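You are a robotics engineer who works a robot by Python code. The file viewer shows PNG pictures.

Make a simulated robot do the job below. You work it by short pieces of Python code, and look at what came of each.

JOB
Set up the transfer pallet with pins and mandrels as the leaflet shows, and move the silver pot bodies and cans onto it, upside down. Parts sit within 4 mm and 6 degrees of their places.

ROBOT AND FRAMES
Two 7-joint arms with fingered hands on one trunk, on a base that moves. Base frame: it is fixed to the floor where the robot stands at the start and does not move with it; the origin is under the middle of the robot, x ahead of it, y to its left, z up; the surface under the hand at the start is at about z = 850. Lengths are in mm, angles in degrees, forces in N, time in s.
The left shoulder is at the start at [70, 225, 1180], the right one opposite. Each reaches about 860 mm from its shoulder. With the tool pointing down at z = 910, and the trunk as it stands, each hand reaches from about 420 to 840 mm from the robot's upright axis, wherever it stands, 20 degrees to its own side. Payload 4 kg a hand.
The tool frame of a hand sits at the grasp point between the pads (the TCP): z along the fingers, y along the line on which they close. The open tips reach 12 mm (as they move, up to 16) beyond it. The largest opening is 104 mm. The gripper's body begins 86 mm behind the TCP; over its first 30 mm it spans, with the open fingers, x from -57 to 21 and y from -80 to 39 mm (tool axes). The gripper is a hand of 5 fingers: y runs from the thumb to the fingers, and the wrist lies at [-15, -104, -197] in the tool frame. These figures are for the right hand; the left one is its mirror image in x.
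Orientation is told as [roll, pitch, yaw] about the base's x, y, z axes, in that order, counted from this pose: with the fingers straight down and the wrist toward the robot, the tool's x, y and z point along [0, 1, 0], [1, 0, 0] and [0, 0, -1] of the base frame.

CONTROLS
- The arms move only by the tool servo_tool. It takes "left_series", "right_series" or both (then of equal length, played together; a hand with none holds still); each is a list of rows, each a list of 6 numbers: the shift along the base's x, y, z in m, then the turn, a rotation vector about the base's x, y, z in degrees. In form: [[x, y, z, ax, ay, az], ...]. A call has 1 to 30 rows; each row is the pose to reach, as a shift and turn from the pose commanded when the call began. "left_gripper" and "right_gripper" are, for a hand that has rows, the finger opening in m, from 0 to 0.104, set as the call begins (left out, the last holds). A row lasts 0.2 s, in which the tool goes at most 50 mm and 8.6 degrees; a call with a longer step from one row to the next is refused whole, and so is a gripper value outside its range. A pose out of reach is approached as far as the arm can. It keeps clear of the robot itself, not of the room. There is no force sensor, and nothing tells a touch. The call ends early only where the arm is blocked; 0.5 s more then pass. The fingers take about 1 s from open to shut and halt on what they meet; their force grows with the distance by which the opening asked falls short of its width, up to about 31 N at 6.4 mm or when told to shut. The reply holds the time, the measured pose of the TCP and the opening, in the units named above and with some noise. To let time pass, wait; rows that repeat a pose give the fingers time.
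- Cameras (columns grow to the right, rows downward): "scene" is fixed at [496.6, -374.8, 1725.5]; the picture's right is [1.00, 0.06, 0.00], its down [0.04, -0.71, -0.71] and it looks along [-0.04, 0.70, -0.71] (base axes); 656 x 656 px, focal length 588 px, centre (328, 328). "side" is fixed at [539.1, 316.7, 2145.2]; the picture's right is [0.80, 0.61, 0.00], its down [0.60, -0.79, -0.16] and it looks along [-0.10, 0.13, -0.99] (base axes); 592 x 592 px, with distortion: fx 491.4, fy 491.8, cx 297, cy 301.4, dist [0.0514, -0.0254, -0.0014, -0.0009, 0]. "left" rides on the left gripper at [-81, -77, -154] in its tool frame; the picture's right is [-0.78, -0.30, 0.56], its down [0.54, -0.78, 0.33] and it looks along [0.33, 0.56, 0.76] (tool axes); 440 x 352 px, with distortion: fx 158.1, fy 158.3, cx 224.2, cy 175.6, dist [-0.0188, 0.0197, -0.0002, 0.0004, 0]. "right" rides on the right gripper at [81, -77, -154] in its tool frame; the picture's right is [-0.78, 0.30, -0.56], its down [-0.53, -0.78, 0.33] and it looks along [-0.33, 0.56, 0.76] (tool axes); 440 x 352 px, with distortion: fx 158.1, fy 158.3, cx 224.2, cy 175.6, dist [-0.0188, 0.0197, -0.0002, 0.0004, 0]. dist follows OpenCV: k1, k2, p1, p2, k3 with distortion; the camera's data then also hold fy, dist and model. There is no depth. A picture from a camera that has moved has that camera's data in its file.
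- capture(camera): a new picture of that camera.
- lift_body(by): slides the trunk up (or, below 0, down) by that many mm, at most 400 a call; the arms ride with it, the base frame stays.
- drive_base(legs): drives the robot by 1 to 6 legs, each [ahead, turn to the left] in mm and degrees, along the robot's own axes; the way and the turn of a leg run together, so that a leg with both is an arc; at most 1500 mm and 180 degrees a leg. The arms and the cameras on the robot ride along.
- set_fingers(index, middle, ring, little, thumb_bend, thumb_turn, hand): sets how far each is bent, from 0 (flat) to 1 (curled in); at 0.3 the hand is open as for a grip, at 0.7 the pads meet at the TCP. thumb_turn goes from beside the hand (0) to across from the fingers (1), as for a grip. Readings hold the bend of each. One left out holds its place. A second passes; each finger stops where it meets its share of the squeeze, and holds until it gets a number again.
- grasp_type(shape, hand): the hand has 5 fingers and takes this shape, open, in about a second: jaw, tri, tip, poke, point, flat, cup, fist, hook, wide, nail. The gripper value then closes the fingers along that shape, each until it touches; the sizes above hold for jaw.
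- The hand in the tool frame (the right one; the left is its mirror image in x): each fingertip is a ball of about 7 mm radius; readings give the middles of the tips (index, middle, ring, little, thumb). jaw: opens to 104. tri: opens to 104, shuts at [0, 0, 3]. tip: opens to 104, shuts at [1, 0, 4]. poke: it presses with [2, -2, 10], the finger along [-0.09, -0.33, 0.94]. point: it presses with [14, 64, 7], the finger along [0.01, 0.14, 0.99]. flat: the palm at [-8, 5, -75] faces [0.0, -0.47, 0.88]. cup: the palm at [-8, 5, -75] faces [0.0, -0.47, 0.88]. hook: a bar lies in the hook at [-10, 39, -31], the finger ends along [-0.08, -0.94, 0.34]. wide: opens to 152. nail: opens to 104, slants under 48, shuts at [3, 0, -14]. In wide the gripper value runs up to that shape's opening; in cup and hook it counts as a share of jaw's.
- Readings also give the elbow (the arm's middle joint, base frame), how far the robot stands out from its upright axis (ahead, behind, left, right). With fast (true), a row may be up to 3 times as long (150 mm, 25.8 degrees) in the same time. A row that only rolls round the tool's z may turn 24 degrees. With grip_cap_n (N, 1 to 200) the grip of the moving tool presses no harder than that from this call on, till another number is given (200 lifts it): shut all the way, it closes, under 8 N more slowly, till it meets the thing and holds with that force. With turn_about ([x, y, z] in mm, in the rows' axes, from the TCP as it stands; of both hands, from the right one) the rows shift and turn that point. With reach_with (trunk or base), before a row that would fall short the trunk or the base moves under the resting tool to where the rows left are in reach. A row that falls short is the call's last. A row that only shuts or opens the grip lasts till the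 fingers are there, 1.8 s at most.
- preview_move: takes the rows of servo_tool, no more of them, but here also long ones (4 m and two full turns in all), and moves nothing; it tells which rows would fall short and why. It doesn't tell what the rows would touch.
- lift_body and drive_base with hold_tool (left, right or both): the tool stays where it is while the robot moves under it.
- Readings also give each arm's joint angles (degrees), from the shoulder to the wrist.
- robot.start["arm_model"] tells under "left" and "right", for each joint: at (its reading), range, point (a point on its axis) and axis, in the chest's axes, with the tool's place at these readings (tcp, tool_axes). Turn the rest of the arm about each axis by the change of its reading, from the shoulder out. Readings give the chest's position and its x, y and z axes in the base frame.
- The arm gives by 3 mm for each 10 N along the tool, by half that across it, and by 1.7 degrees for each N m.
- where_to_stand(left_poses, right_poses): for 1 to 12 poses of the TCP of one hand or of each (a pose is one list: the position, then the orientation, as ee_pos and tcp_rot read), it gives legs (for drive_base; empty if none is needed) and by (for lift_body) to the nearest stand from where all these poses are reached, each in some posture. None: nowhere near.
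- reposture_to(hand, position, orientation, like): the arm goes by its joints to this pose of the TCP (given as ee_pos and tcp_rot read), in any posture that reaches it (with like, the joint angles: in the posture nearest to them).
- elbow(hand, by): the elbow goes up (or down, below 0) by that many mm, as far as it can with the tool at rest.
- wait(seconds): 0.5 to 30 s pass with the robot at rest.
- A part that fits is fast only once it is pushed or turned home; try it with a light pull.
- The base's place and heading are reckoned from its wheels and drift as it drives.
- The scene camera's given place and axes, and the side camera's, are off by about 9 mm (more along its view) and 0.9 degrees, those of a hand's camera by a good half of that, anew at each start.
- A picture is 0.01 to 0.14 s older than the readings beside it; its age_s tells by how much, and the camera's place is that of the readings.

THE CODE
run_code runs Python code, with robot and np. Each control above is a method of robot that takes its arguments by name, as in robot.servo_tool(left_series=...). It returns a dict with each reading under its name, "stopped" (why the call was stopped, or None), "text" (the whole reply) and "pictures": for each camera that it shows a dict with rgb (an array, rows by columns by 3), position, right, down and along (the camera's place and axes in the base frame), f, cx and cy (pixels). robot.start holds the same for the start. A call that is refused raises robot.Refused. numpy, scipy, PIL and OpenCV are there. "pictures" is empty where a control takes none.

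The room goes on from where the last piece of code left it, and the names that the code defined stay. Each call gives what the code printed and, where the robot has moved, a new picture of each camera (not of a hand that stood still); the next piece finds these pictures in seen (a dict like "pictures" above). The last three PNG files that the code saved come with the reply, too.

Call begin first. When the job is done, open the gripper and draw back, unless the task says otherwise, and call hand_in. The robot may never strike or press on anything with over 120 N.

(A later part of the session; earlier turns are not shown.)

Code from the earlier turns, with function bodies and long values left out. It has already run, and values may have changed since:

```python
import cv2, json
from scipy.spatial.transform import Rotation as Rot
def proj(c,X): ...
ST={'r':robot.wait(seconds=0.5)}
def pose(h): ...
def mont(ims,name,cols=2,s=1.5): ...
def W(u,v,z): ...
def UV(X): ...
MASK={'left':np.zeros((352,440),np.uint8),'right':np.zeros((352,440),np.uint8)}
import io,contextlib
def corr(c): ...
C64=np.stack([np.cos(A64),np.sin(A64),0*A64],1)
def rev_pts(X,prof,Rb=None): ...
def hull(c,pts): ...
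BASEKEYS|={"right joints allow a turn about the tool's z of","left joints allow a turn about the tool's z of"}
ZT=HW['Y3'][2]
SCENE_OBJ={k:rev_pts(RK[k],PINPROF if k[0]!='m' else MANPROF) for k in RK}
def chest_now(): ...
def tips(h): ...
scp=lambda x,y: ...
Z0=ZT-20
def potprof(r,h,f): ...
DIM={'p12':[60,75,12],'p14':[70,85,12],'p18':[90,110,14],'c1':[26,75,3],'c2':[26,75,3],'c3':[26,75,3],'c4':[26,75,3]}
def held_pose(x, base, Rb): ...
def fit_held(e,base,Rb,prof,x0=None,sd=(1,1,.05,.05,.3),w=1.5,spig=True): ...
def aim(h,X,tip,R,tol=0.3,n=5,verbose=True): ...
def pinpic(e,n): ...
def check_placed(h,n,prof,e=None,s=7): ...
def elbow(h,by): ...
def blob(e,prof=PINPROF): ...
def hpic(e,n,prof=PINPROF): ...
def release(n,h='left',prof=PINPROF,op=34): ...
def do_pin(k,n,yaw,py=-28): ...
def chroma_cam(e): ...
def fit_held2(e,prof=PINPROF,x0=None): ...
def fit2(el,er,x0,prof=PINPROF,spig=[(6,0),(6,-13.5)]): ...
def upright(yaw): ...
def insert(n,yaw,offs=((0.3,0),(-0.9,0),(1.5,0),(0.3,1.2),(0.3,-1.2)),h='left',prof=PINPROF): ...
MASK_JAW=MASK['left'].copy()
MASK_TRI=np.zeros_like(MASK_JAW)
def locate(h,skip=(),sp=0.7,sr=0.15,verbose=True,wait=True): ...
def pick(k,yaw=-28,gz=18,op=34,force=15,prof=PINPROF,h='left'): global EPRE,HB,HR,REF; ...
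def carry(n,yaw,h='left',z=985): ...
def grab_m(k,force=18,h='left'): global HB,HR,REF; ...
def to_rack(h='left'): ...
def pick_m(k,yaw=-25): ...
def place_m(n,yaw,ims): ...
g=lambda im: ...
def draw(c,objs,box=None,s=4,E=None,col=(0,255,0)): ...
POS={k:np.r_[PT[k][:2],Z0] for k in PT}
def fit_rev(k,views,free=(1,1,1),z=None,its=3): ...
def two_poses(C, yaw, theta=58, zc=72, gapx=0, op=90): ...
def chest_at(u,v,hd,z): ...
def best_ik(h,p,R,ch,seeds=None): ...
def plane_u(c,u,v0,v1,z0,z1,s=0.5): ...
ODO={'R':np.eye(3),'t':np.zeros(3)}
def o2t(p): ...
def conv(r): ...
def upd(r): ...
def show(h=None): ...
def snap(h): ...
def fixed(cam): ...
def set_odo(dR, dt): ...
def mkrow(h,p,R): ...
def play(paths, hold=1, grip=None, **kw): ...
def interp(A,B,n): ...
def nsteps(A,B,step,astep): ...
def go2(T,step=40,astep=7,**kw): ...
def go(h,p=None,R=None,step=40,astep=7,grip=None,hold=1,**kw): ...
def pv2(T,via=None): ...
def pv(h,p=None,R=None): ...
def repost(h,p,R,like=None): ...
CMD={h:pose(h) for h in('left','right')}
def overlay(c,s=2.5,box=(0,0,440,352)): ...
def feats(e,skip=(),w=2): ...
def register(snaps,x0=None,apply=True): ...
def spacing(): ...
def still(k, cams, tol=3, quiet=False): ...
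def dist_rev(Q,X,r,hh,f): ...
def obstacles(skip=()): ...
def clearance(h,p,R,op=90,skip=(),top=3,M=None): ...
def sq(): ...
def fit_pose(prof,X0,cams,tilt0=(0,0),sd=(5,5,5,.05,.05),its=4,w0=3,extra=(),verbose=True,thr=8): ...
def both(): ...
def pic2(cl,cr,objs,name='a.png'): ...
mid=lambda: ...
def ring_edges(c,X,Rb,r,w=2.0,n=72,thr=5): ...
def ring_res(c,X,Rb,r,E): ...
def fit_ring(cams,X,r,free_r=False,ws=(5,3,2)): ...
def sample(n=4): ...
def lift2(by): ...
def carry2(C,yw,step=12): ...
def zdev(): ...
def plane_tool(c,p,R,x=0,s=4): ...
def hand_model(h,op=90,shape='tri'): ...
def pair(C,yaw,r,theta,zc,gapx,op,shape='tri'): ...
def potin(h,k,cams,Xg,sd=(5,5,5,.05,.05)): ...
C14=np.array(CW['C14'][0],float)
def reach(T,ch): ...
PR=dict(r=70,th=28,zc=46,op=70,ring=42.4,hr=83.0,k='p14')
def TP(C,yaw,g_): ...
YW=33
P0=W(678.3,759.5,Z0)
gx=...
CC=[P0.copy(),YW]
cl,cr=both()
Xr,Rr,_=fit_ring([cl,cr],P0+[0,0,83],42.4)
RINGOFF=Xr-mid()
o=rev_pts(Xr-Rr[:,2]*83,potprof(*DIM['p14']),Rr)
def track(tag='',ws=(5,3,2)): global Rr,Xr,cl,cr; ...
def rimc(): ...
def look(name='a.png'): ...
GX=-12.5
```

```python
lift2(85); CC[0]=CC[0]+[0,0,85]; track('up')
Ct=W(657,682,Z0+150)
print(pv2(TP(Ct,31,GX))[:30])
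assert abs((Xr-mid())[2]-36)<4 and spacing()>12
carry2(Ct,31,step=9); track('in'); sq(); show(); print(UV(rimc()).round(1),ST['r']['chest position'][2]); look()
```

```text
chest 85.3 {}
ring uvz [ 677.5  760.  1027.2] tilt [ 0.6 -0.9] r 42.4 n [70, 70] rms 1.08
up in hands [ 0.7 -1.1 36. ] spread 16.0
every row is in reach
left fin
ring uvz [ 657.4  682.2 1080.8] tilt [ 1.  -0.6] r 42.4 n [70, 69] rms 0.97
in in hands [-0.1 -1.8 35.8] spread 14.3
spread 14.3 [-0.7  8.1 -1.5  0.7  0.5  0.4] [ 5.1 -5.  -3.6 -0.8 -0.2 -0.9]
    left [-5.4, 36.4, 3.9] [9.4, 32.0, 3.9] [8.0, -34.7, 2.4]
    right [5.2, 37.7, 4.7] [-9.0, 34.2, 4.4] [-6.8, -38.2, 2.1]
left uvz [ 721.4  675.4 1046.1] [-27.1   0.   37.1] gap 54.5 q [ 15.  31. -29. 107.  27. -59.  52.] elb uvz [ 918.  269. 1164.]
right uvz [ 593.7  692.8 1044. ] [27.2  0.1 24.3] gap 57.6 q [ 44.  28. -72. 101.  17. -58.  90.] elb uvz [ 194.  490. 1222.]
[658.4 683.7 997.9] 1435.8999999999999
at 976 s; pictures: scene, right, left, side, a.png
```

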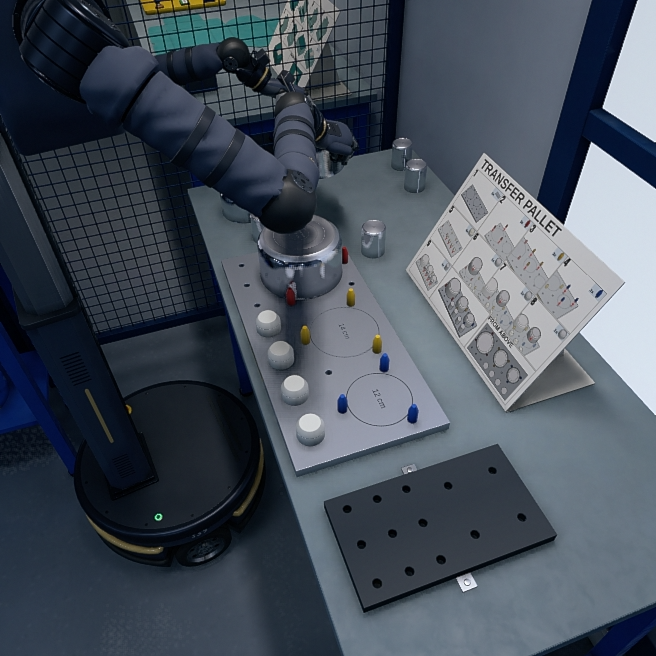

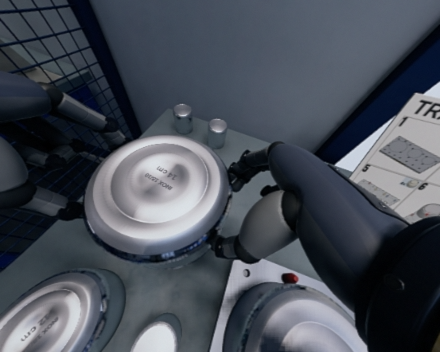

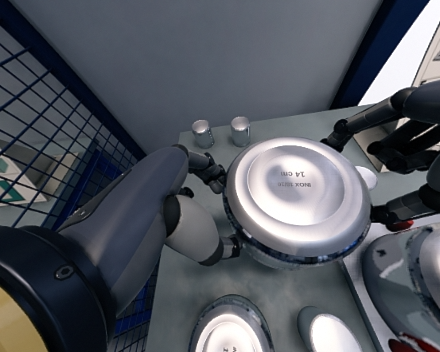

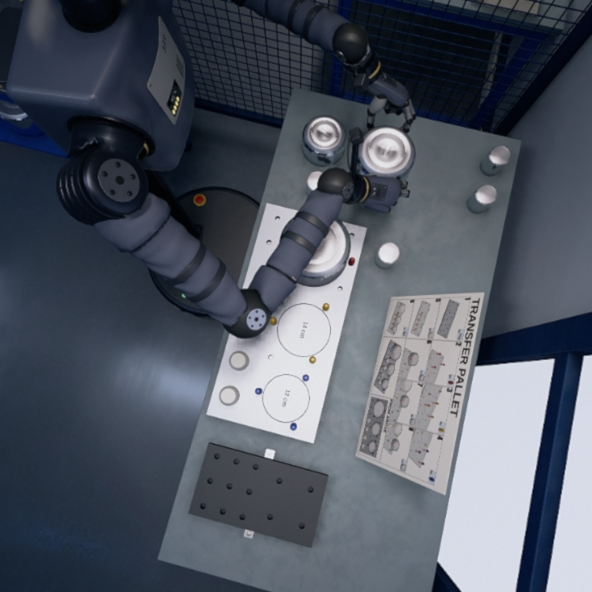

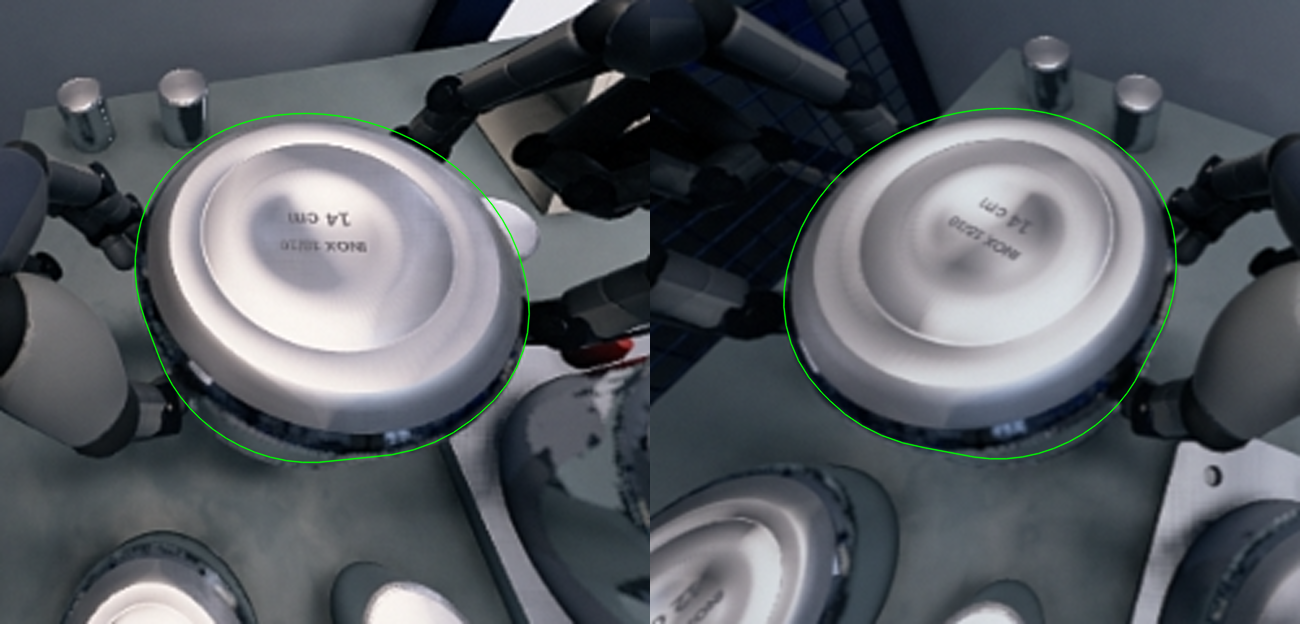

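```python
def turn2(legs):
    c0,R0=chest_now(); t0=ST['r'].get('time'); r=upd(robot.drive_base(legs=legs)); c1,R1=chest_now()
    a=np.degrees(np.arctan2(R1[1,0],R1[0,0])-np.arctan2(R0[1,0],R0[0,0])); dR=Rot.from_euler('z',a,degrees=True).as_matrix()
    f=lambda p: dR@(p-c0*[1,1,0])+c1*[1,1,0]
    for h in CMD: CMD[h]=(f(CMD[h][0]),dR@CMD[h][1])
    CC[0]=f(CC[0]); CC[1]+=a; RINGOFF[:]=dR@RINGOFF
    print('turned',round(a,2),'chest',UV(c1).round(1),'dt',ST['r'].get('time'),t0,{k:r[k] for k in r if k not in BASEKEYS})
carry2(W(680,750,Z0+150),31,step=9)
lift2(-136); CC[0]=CC[0]+[0,0,-136]; track('low'); sq()
assert abs((Xr-mid())[2]-36)<4 and spacing()>12
turn2([[0,3]]); sq(); track('turned'); look()
```

```text
chest -136.7 {}
ring uvz [679.5 750.8 944.1] tilt [ 2.1 -2.4] r 42.4 n [69, 64] rms 1.37
low in hands [ 0.2 -1.4 34.2] spread 17.4
spread 17.4 [-0.7  8.5 -1.   0.7  0.6  0.4] [ 6.2 -7.6 -2.5 -0.7 -0.2 -1. ]
    left [-5.4, 36.4, 3.9] [9.4, 32.0, 3.9] [8.9, -35.7, 2.0]
    right [5.2, 37.7, 4.7] [-9.0, 34.2, 4.4] [-5.9, -38.2, 1.3]
turned 2.97 chest [ 515.5  160.5 1298.8] dt None None {}
spread 14.3 [-1.9  6.4  0.2  0.5  0.6  0.4] [ 3.7 -7.  -2.4 -0.8 -0.3 -1. ]
    left [-5.4, 36.4, 3.9] [9.4, 32.0, 3.9] [8.9, -35.7, 2.0]
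    right [5.2, 37.7, 4.7] [-9.0, 34.2, 4.4] [-5.9, -38.2, 1.3]
ring uvz [709.  740.7 946.1] tilt [ 1.2 -0.5] r 42.4 n [68, 69] rms 1.02
turned in hands [-0.9 -0.8 35.6] spread 14.3
at 983 s; pictures: scene, right, left, side, a.png
```

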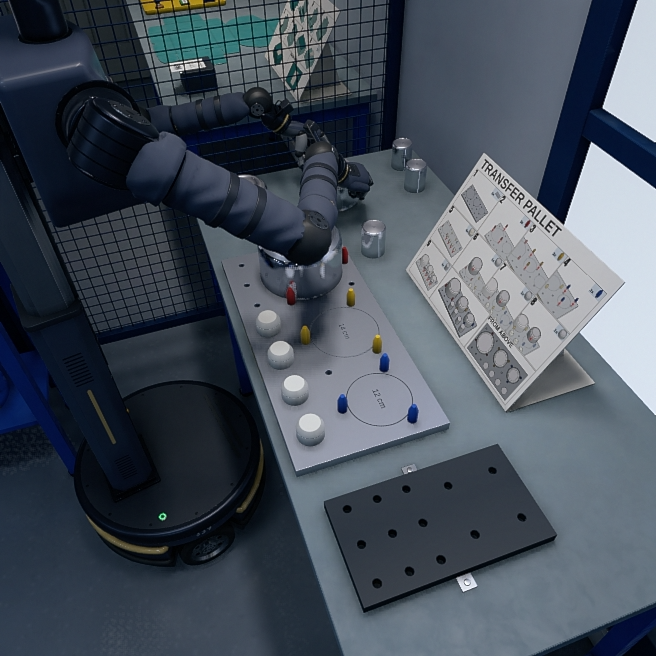

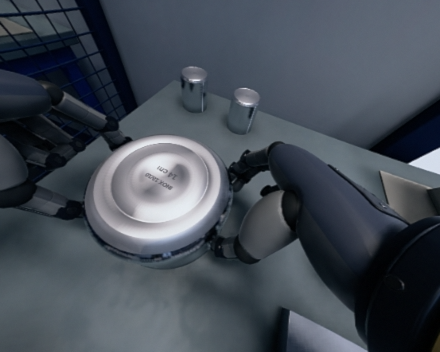

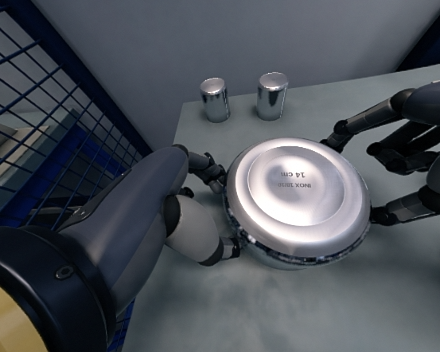

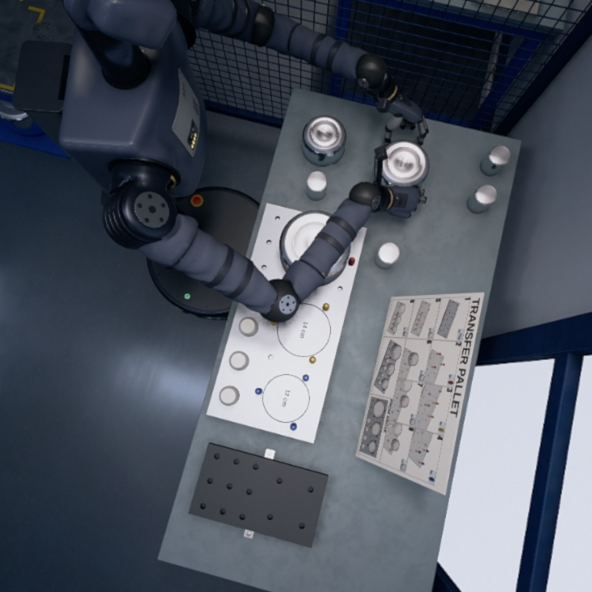

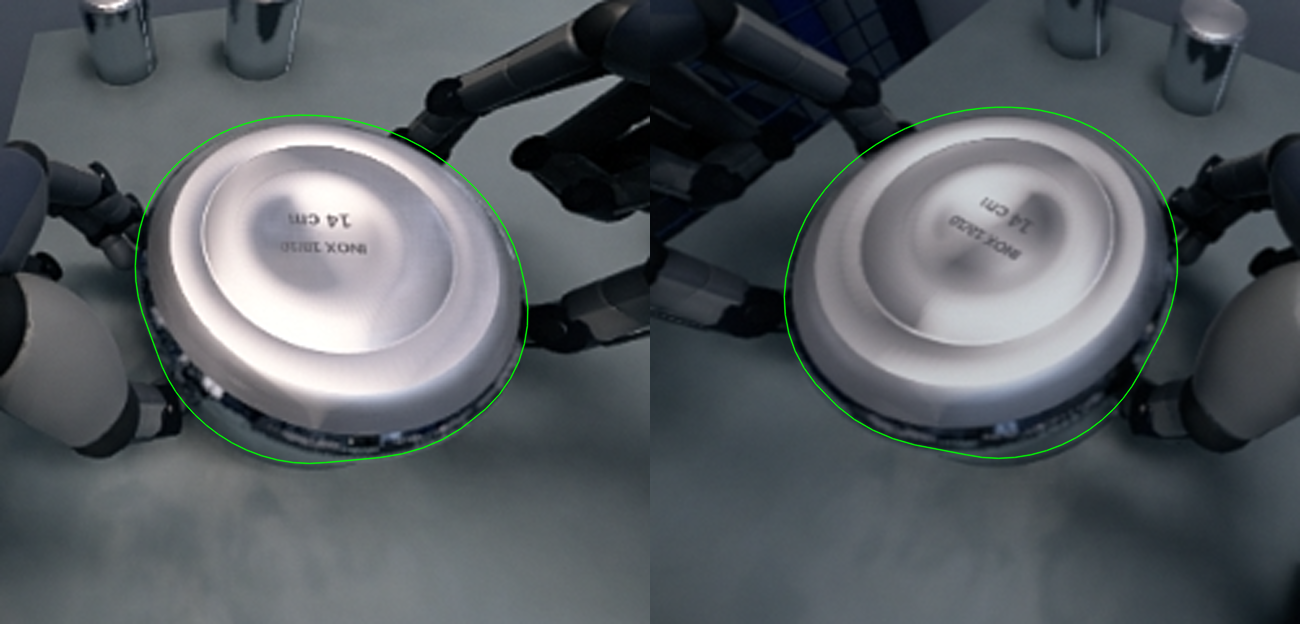

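```python
cb=chest_now()[0]; dirn=(CC[0]-cb)*[1,1,0]; dirn/=np.linalg.norm(dirn)
carry2(CC[0]-dirn*12,CC[1],step=5); upd(robot.wait(seconds=1)); track('nudge'); sq()
assert abs((Xr-mid())[2]-36)<4 and spacing()>12
lift2(137); CC[0]=CC[0]+[0,0,137]
carry2(CC[0]-dirn*68,CC[1],step=9); track('high'); print(UV(rimc()).round(1), np.linalg.norm((CC[0]-cb)[:2]))
assert abs((Xr-mid())[2]-36)<4 and spacing()>12 and rimc()[2]>992
turn2([[0,-12]]); track('turn1'); sq(); look()
```

```text
ring uvz [706.3 729.9 944.1] tilt [ 1.9 -1.8] r 42.4 n [68, 72] rms 1.31
nudge in hands [ 0.3 -0.7 34.3] spread 15.3
spread 15.3 [-2.1  6.  -1.7  0.5  0.6  0.4] [ 5.8 -7.2 -1.9 -0.8 -0.3 -1. ]
    left [-6.2, 37.6, 4.3] [9.4, 32.0, 3.9] [6.8, -36.2, 1.7]
    right [5.2, 37.7, 4.7] [-9.0, 34.2, 4.4] [-6.0, -39.2, 2.2]
chest 136.3 {}
ring uvz [ 683.6  664.2 1083. ] tilt [ 1.1 -1.2] r 42.4 n [69, 70] rms 0.85
high in hands [ 0.1 -1.3 35.7] spread 14.1
[ 684.5  666.4 1000. ] 532.120626687453
turned -11.6 chest [ 516.3  160.5 1436.1] dt None None {}
ring uvz [ 580.   688.9 1082.2] tilt [ 0.7 -2.1] r 42.4 n [72, 72] rms 1.3
turn1 in hands [ 0.1 -1.4 35.1] spread 14.9
spread 14.9 [-1.4  6.1 -1.6  0.7  0.4  0.5] [ 5.7 -7.1 -1.3 -0.8 -0.1 -0.8]
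    left [-6.2, 37.6, 4.3] [9.4, 32.0, 3.9] [5.9, -36.2, 1.9]
    right [5.2, 37.7, 4.7] [-9.0, 34.2, 4.4] [-7.2, -39.3, 2.2]
at 992 s; pictures: scene, right, left, side, a.png
```

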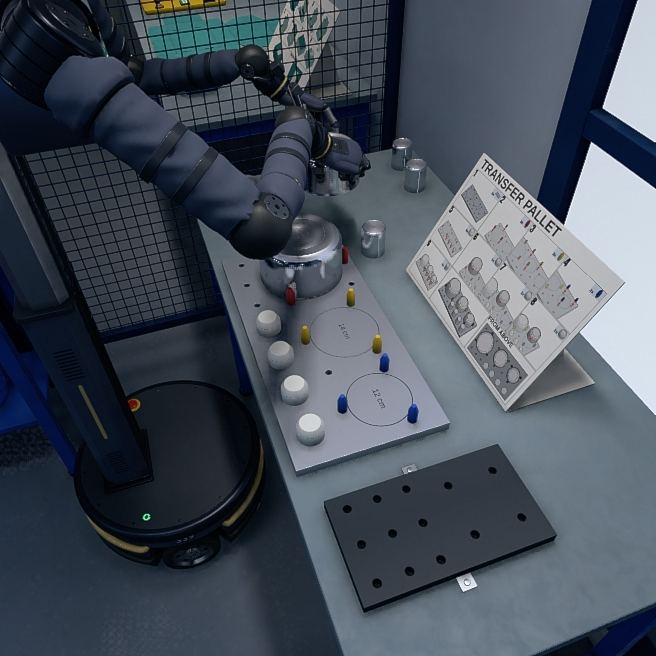

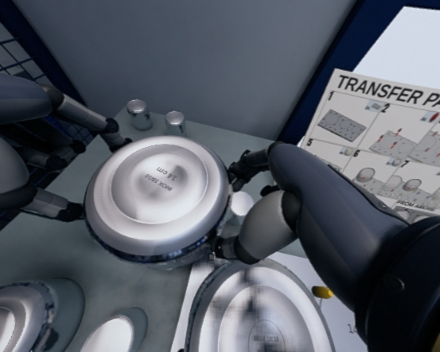

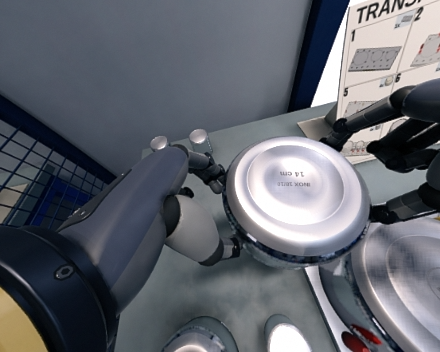

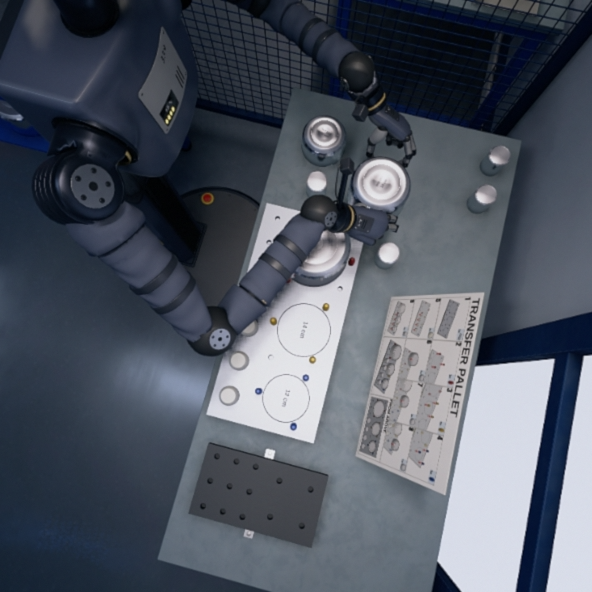

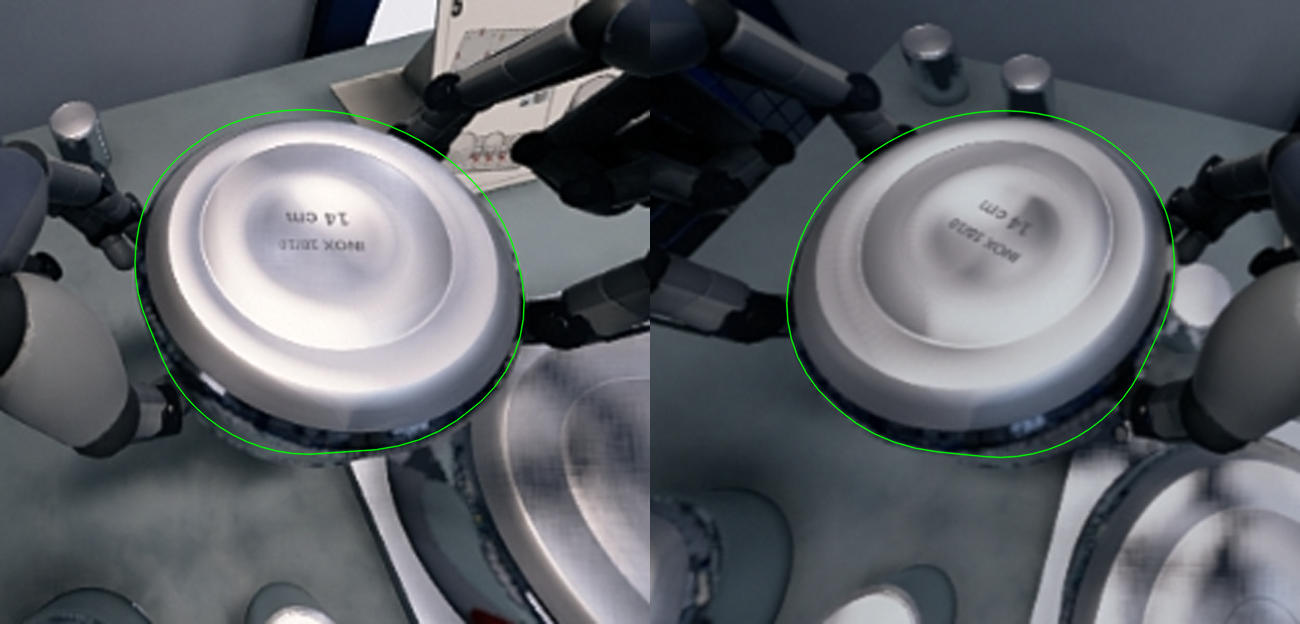

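```python
turn2([[0,-20]]); track('turn2')
assert abs((Xr-mid())[2]-36)<4 and spacing()>11
turn2([[0,-20]]); track('turn3'); sq(); print(UV(rimc()).round(1),CC[1])
print({k:type(v) for k,v in MASK.items()})
mont([g(cl['rgb']),g(cr['rgb'])],'a.png',2,2)
```

```text
turned -19.81 chest [ 515.4  161.  1435.1] dt None None {}
ring uvz [ 397.3  679.6 1082.5] tilt [ 0.6 -1.7] r 42.4 n [72, 71] rms 0.96
turn2 in hands [ 0.4 -0.8 35.4] spread 14.3
turned -20.09 chest [ 513.4  160.3 1434.5] dt None None {}
ring uvz [ 224.8  607.6 1082. ] tilt [-1.  -1.5] r 42.4 n [71, 51] rms 0.98
turn3 in hands [ 1.4 -1.1 35.2] spread 14.0
spread 14.0 [ 3.   5.3 -1.2  0.8 -0.2  0.4] [ 0.6 -8.7 -2.4 -0.8  0.5 -0.7]
    left [-6.2, 37.6, 4.3] [9.4, 32.0, 3.9] [5.9, -36.2, 1.9]
    right [5.2, 37.7, 4.7] [-9.0, 34.2, 4.4] [-7.2, -39.3, 2.2]
[222.6 609.  999. ] -17.530929593430965
{'left': <class 'numpy.ndarray'>, 'right': <class 'numpy.ndarray'>}
at 997 s; pictures: scene, right, left, side, a.png
```

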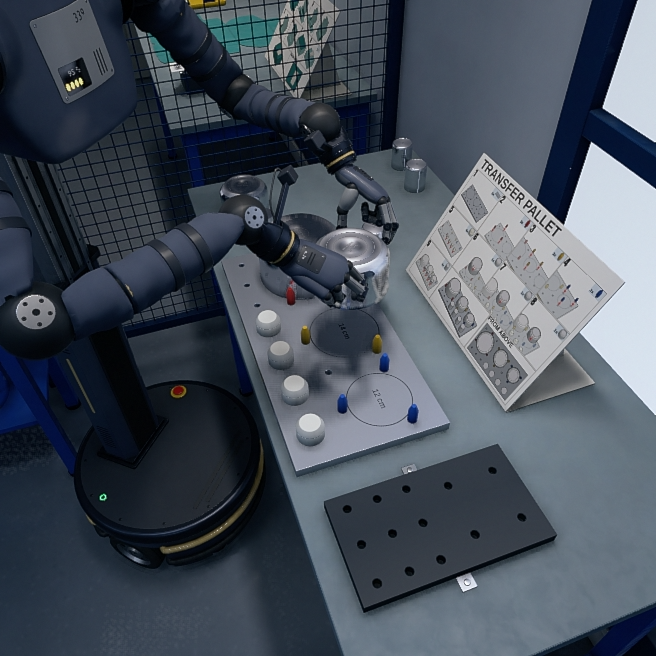

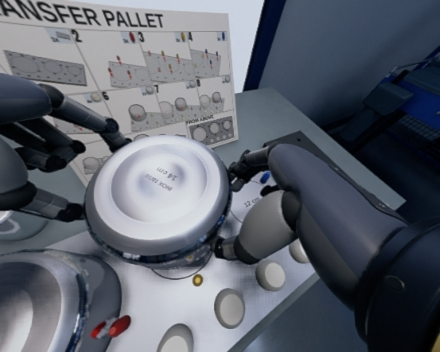

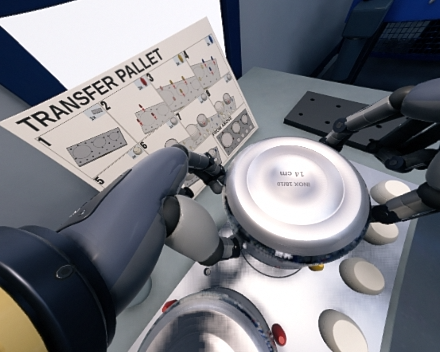

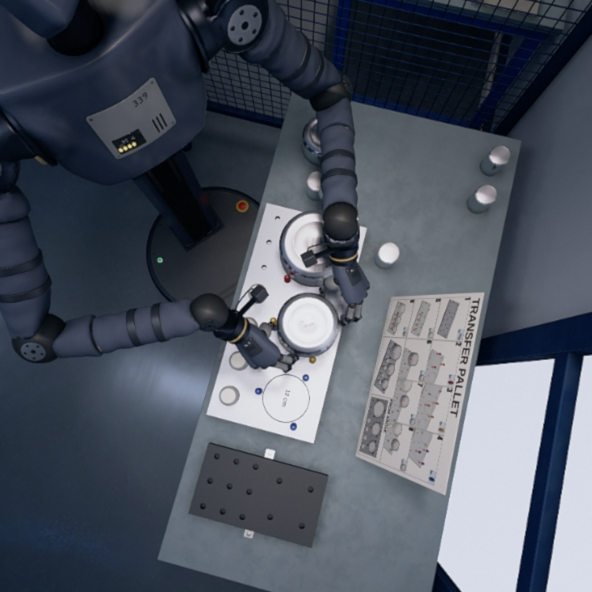

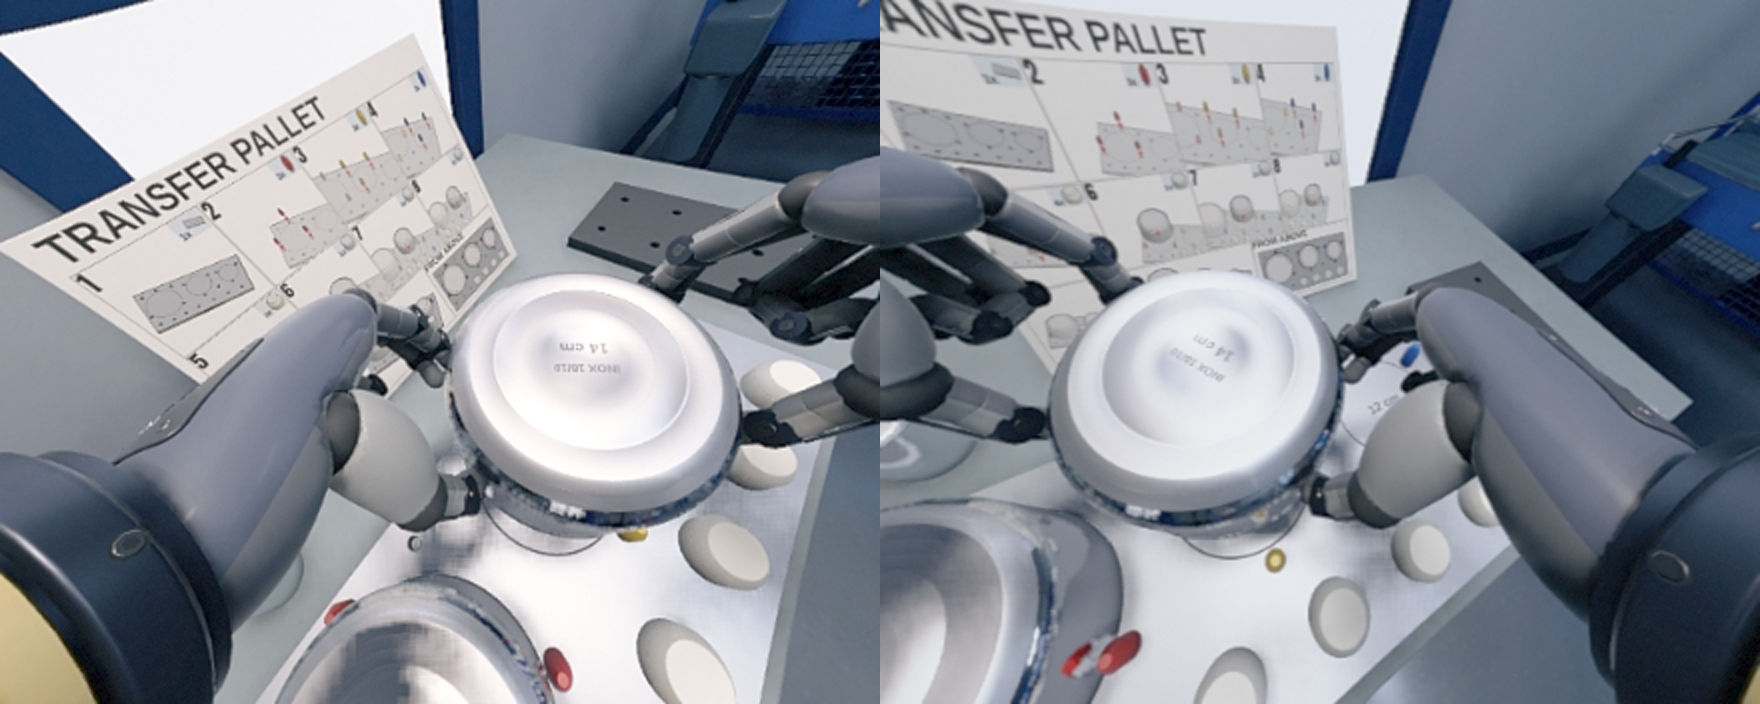

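```python
print(type(MASK_TRI), type(MASK_JAW), MASK['right'].dtype, MASK['right'].max())
MASK0={h:MASK[h].copy() for h in MASK}
def hold_masks(cams,objs):
    for c in cams:
        h=c['cam']; m=(MASK0[h]>0).astype(np.uint8)
        for o in objs:
            V,_=hull(c,o); cv2.fillPoly(m,[V.round().astype(np.int32)],1)
        for hh in('left','right'):
            p,R=pose(hh); M=hand_model(hh,56); Q=M[:,:3]@R.T+p; uv=proj(c,Q); dist=np.linalg.norm(Q-c['position'],axis=1)
            for (a,b),r_,d_ in zip(uv,M[:,3],dist):
                if a>-1000 and (hh!=h or r_<15): cv2.circle(m,(int(a),int(b)),int(158*r_/d_*1.2+1),1,-1)
        MASK[h]=cv2.dilate(m,np.ones((7,7),np.uint8))
def reg_hold(apply=True,extra=()):
    upd(robot.wait(seconds=.5)); sn=[snap('left'),snap('right')]
    hold_masks([corr(c) for c in sn],[rev_pts(rimc(),potprof(*DIM[PR['k']]),Rr)]+[rev_pts(POS[k],potprof(*DIM[k])) for k in extra])
    R0,t0=ODO['R'].copy(),ODO['t'].copy(); es=register(sn,apply=apply)
    dR=ODO['R']@R0.T; dt=ODO['t']-dR@t0; CC[0]=dR@CC[0]+dt; CC[1]+=np.degrees(np.arctan2(dR[1,0],dR[0,0]))
    return es
es=reg_hold(apply=False,extra=['p18'])
ims=[]
for c,e in zip((cl,cr),es):
    im=overlay(e,s=2); mm=cv2.resize(MASK[e['cam']],None,fx=2,fy=2,interpolation=cv2.INTER_NEAREST)>0; im[mm]=(im[mm]*0.6).astype(np.uint8); ims.append(im)
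mont(ims+[overlay(cl,s=2),overlay(cr,s=2)],'a.png',2,1)
```

```text
<class 'numpy.ndarray'> <class 'numpy.ndarray'> uint8 1
odo shift [0.23 1.11] turn 0.08 sd [0.6 0.7] 0.14
   left [-0.1 -0.7 -0.7] [-0.   -0.04  0.19] 0 3 2
   right [0.1 0.7 0.9] [-0.03  0.   -0.17] 0 3 2
at 998 s; pictures: scene, side, a.png
```

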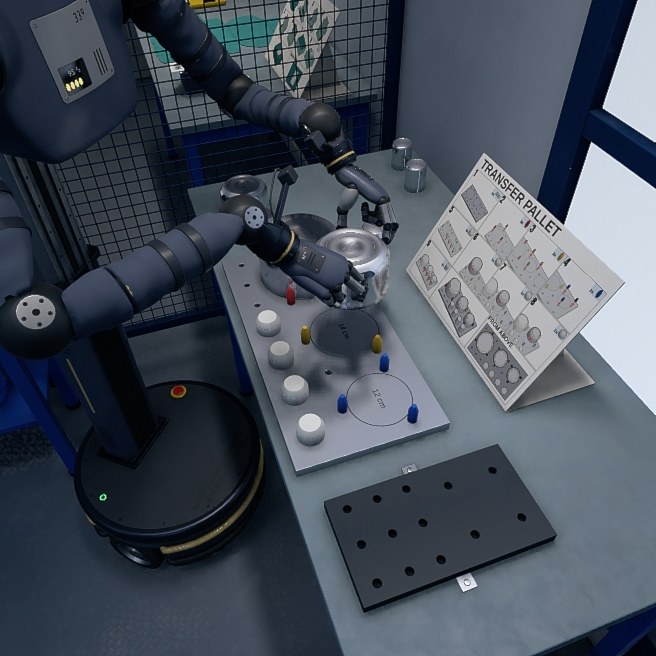

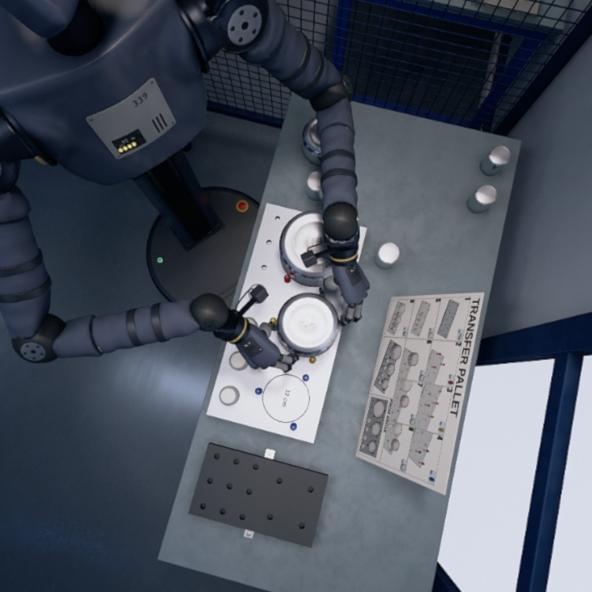

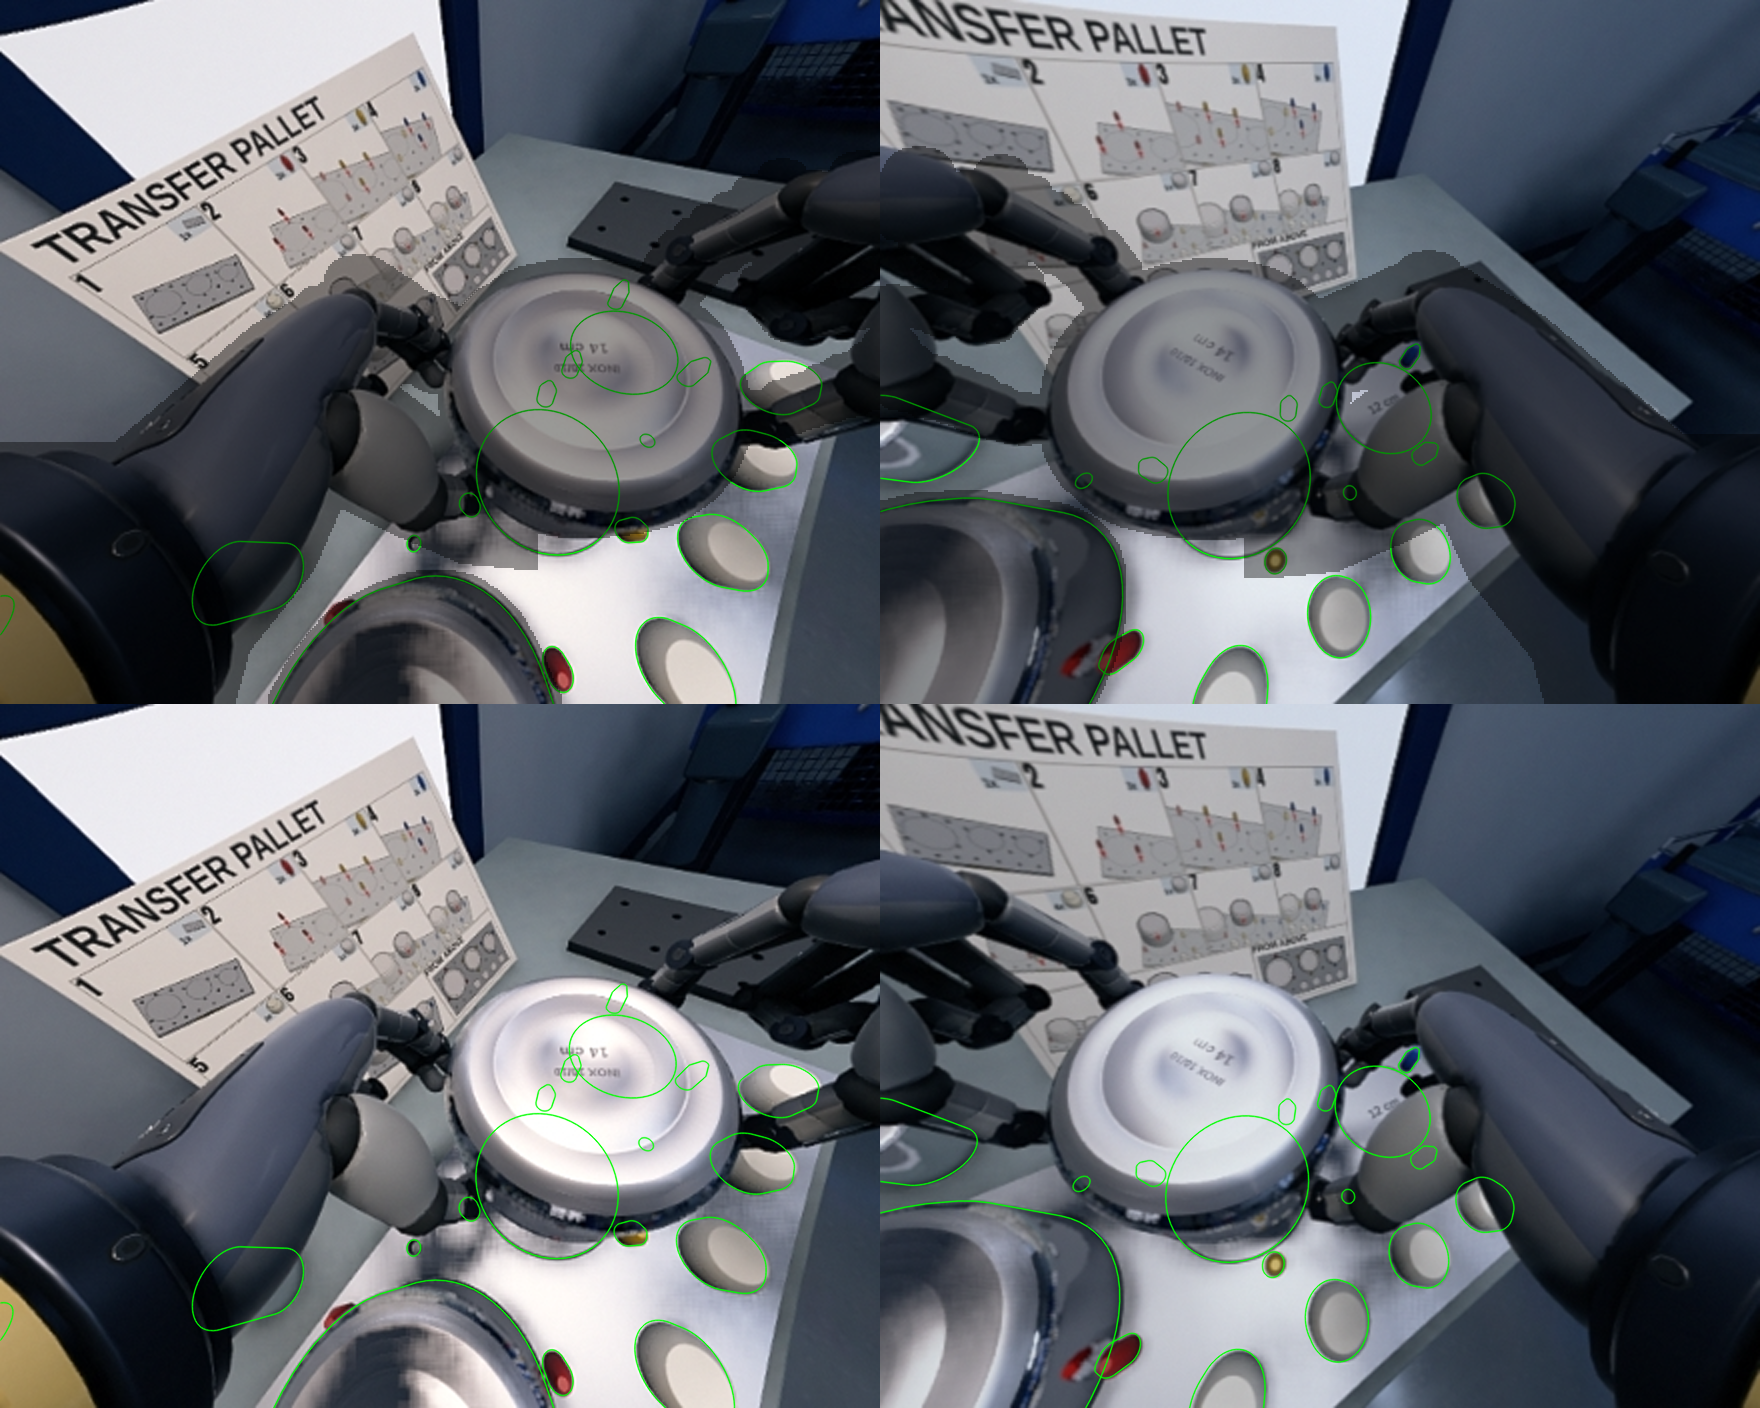

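```python
es=reg_hold(apply=True,extra=['p18']); track('reg')
def centre(C,z,yw=None,step=6):
    d=np.r_[C[:2]-Xr[:2],z-(Xr[2]-PR['hr'])]; print('  move',UV(d).round(1)); carry2(CC[0]+d,CC[1] if yw is None else yw,step=step)
centre(C14,999,-15); track('over')
lift2(-45); CC[0]=CC[0]+[0,0,-45]; track('down'); 
centre(C14,ZT+52); track('above pins'); sq()
print([clearance(h,*pose(h),58,skip=('p14',),top=2) for h in CMD])
es=reg_hold(apply=False,extra=['p18'])
o=rev_pts(np.r_[Xr[:2],Xr[2]-83],potprof(*DIM['p14']))
mont([draw(e,[o,C14+C64*69.1]+[SCENE_OBJ[k] for k in('Y1','Y2','Y3','M1','M2','R3')],box=b,s=2.8) for e,b in zip(es,((150,90,440,352),(20,90,310,352)))],'a.png',2,1)
```

```text
odo shift [0.19 1.04] turn 0.08 sd [0.6  0.69] 0.14
   left [-0.1 -0.7 -0.7] [-0.   -0.05  0.19] 0 3 2
   right [0.1 0.7 0.9] [-0.03  0.   -0.18] 0 4 2
ring uvz [ 225.4  607.8 1082.5] tilt [0. 0.] r 42.4 n [0, 0] rms 0.0
reg in hands [ 1.1 -1.5 35.7] spread 14.0
  move [ 5.6 -9.4 -0.5]
ring uvz [ 231.3  598.4 1081.6] tilt [0. 0.] r 42.4 n [0, 0] rms 0.0
over in hands [ 1.1 -1.5 35.7] spread 14.5
chest -44.3 {}
ring uvz [ 232.3  599.1 1037.2] tilt [0. 0.] r 42.4 n [0, 0] rms 0.0
down in hands [ 1.1 -1.5 35.7] spread 15.5
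  move [ -1.3  -0.7 -31.4]
ring uvz [ 230.6  597.1 1005.3] tilt [0. 0.] r 42.4 n [0, 0] rms 0.0
above pins in hands [ 1.1 -1.5 35.7] spread 14.2
spread 14.2 [ 2.4  5.8 -0.9  0.6  0.   0.3] [-0.8 -8.  -3.3 -0.4  0.3 -0.8]
    left [-4.8, 38.5, 3.9] [9.4, 32.0, 3.9] [5.9, -36.2, 1.9]
    right [5.2, 37.7, 4.7] [-9.0, 34.2, 4.4] [-7.2, -39.3, 2.2]
[[('p18', 39), ('Y1', 56)], [('Y3', 53), ('Y2', 64)]]
odo shift [ 0.65 -0.27] turn -0.26 sd [0.58 0.62] 0.16
   left [-0.2 -0.7 -0.3] [-0.04 -0.04  0.03] 0 2 2
   right [0.2 0.7 0. ] [ 0.03 -0.02 -0.04] 0 0 1
at 1005 s; pictures: scene, right, left, side, a.png
```

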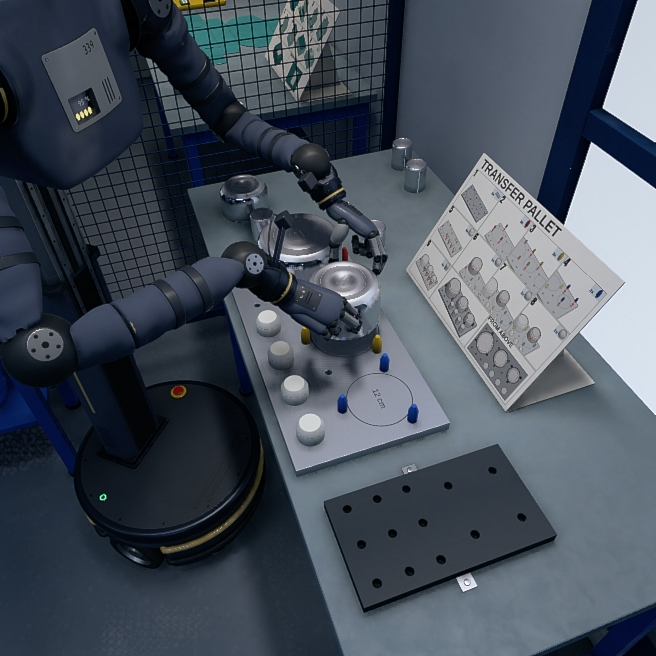

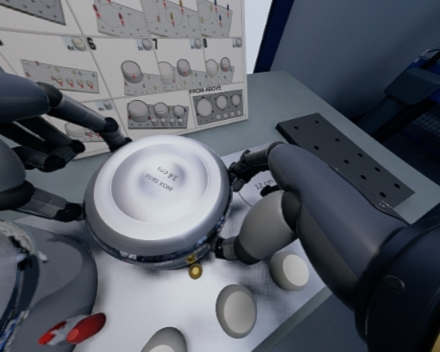

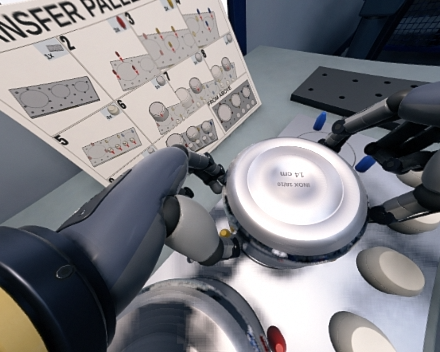

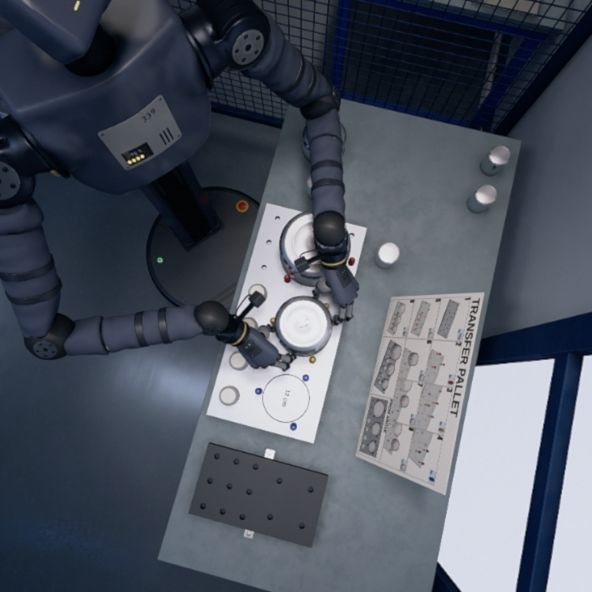

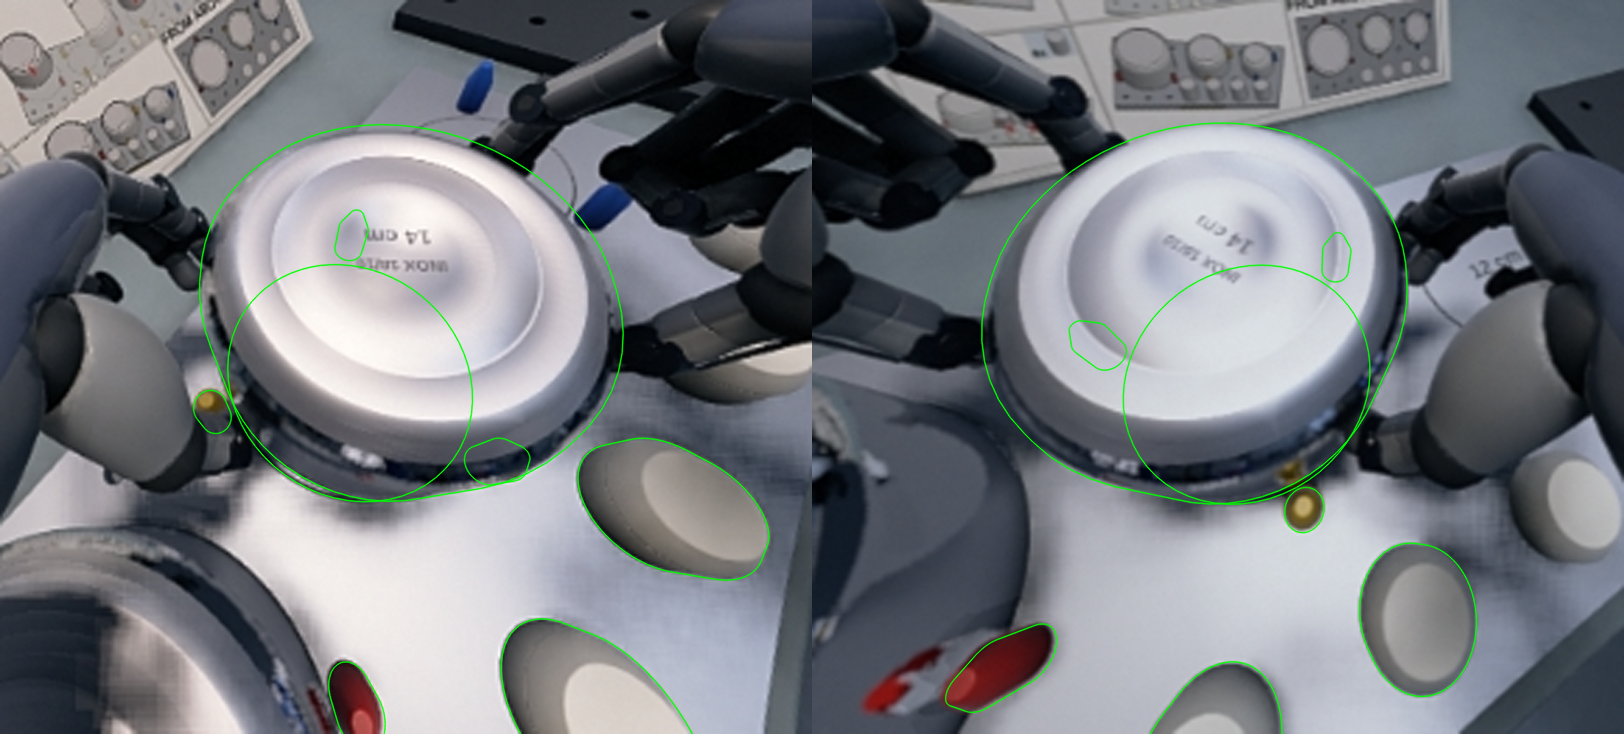

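```python
_reg_hold=reg_hold
def reg_hold(apply=True,extra=()):
    es=_reg_hold(apply,extra)
    for h in MASK0: MASK[h]=MASK0[h].copy()
    return es
for h in MASK0: MASK[h]=MASK0[h].copy()
track('chk')
print('ring vs circle',UV(Xr-C14).round(1),'mid vs circle',UV(mid()-C14).round(1))
def ctr(): return (Xr+mid()+RINGOFF*[0,0,1])/2
for zt in (42,33,24):
    d=np.r_[(C14-ctr())[:2]*0.8,ZT+zt-(mid()[2]+35.6-83)]; carry2(CC[0]+d,CC[1],step=4); track(str(zt)); print('   off',UV(ctr()-C14).round(1),'zdev',zdev())
    if zdev()>1.5 or (Xr-mid())[2]>39: break
look()
```

```text
ring uvz [ 230.2  596.9 1004. ] tilt [ 0.4 -2.2] r 42.4 n [72, 51] rms 1.01
chk in hands [ 0.8 -1.6 34.4] spread 14.2
ring vs circle [ -0.7  -1.5 133.2] mid vs circle [-1.5  0.1 98.8]
ring uvz [231.1 599.  995.7] tilt [-0.6 -1.1] r 42.4 n [71, 50] rms 0.7
42 in hands [ 0.2 -0.9 35.2] spread 14.5
   off [  0.    1.  125.2] zdev -1.8
ring uvz [231.2 597.6 987.9] tilt [ 0.9 -0.2] r 42.4 n [71, 51] rms 1.1
33 in hands [ 0.9 -1.5 36.4] spread 11.9
   off [-2.000e-01 -1.000e-01  1.167e+02] zdev -1.55
ring uvz [231.1 597.5 977.3] tilt [ 0.1 -1.1] r 42.4 n [72, 58] rms 0.56
24 in hands [ 1.1 -0.4 35.2] spread 14.1
   off [ -0.4  -0.8 106.8] zdev -1.6
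at 1010 s; pictures: scene, right, left, side, a.png
```

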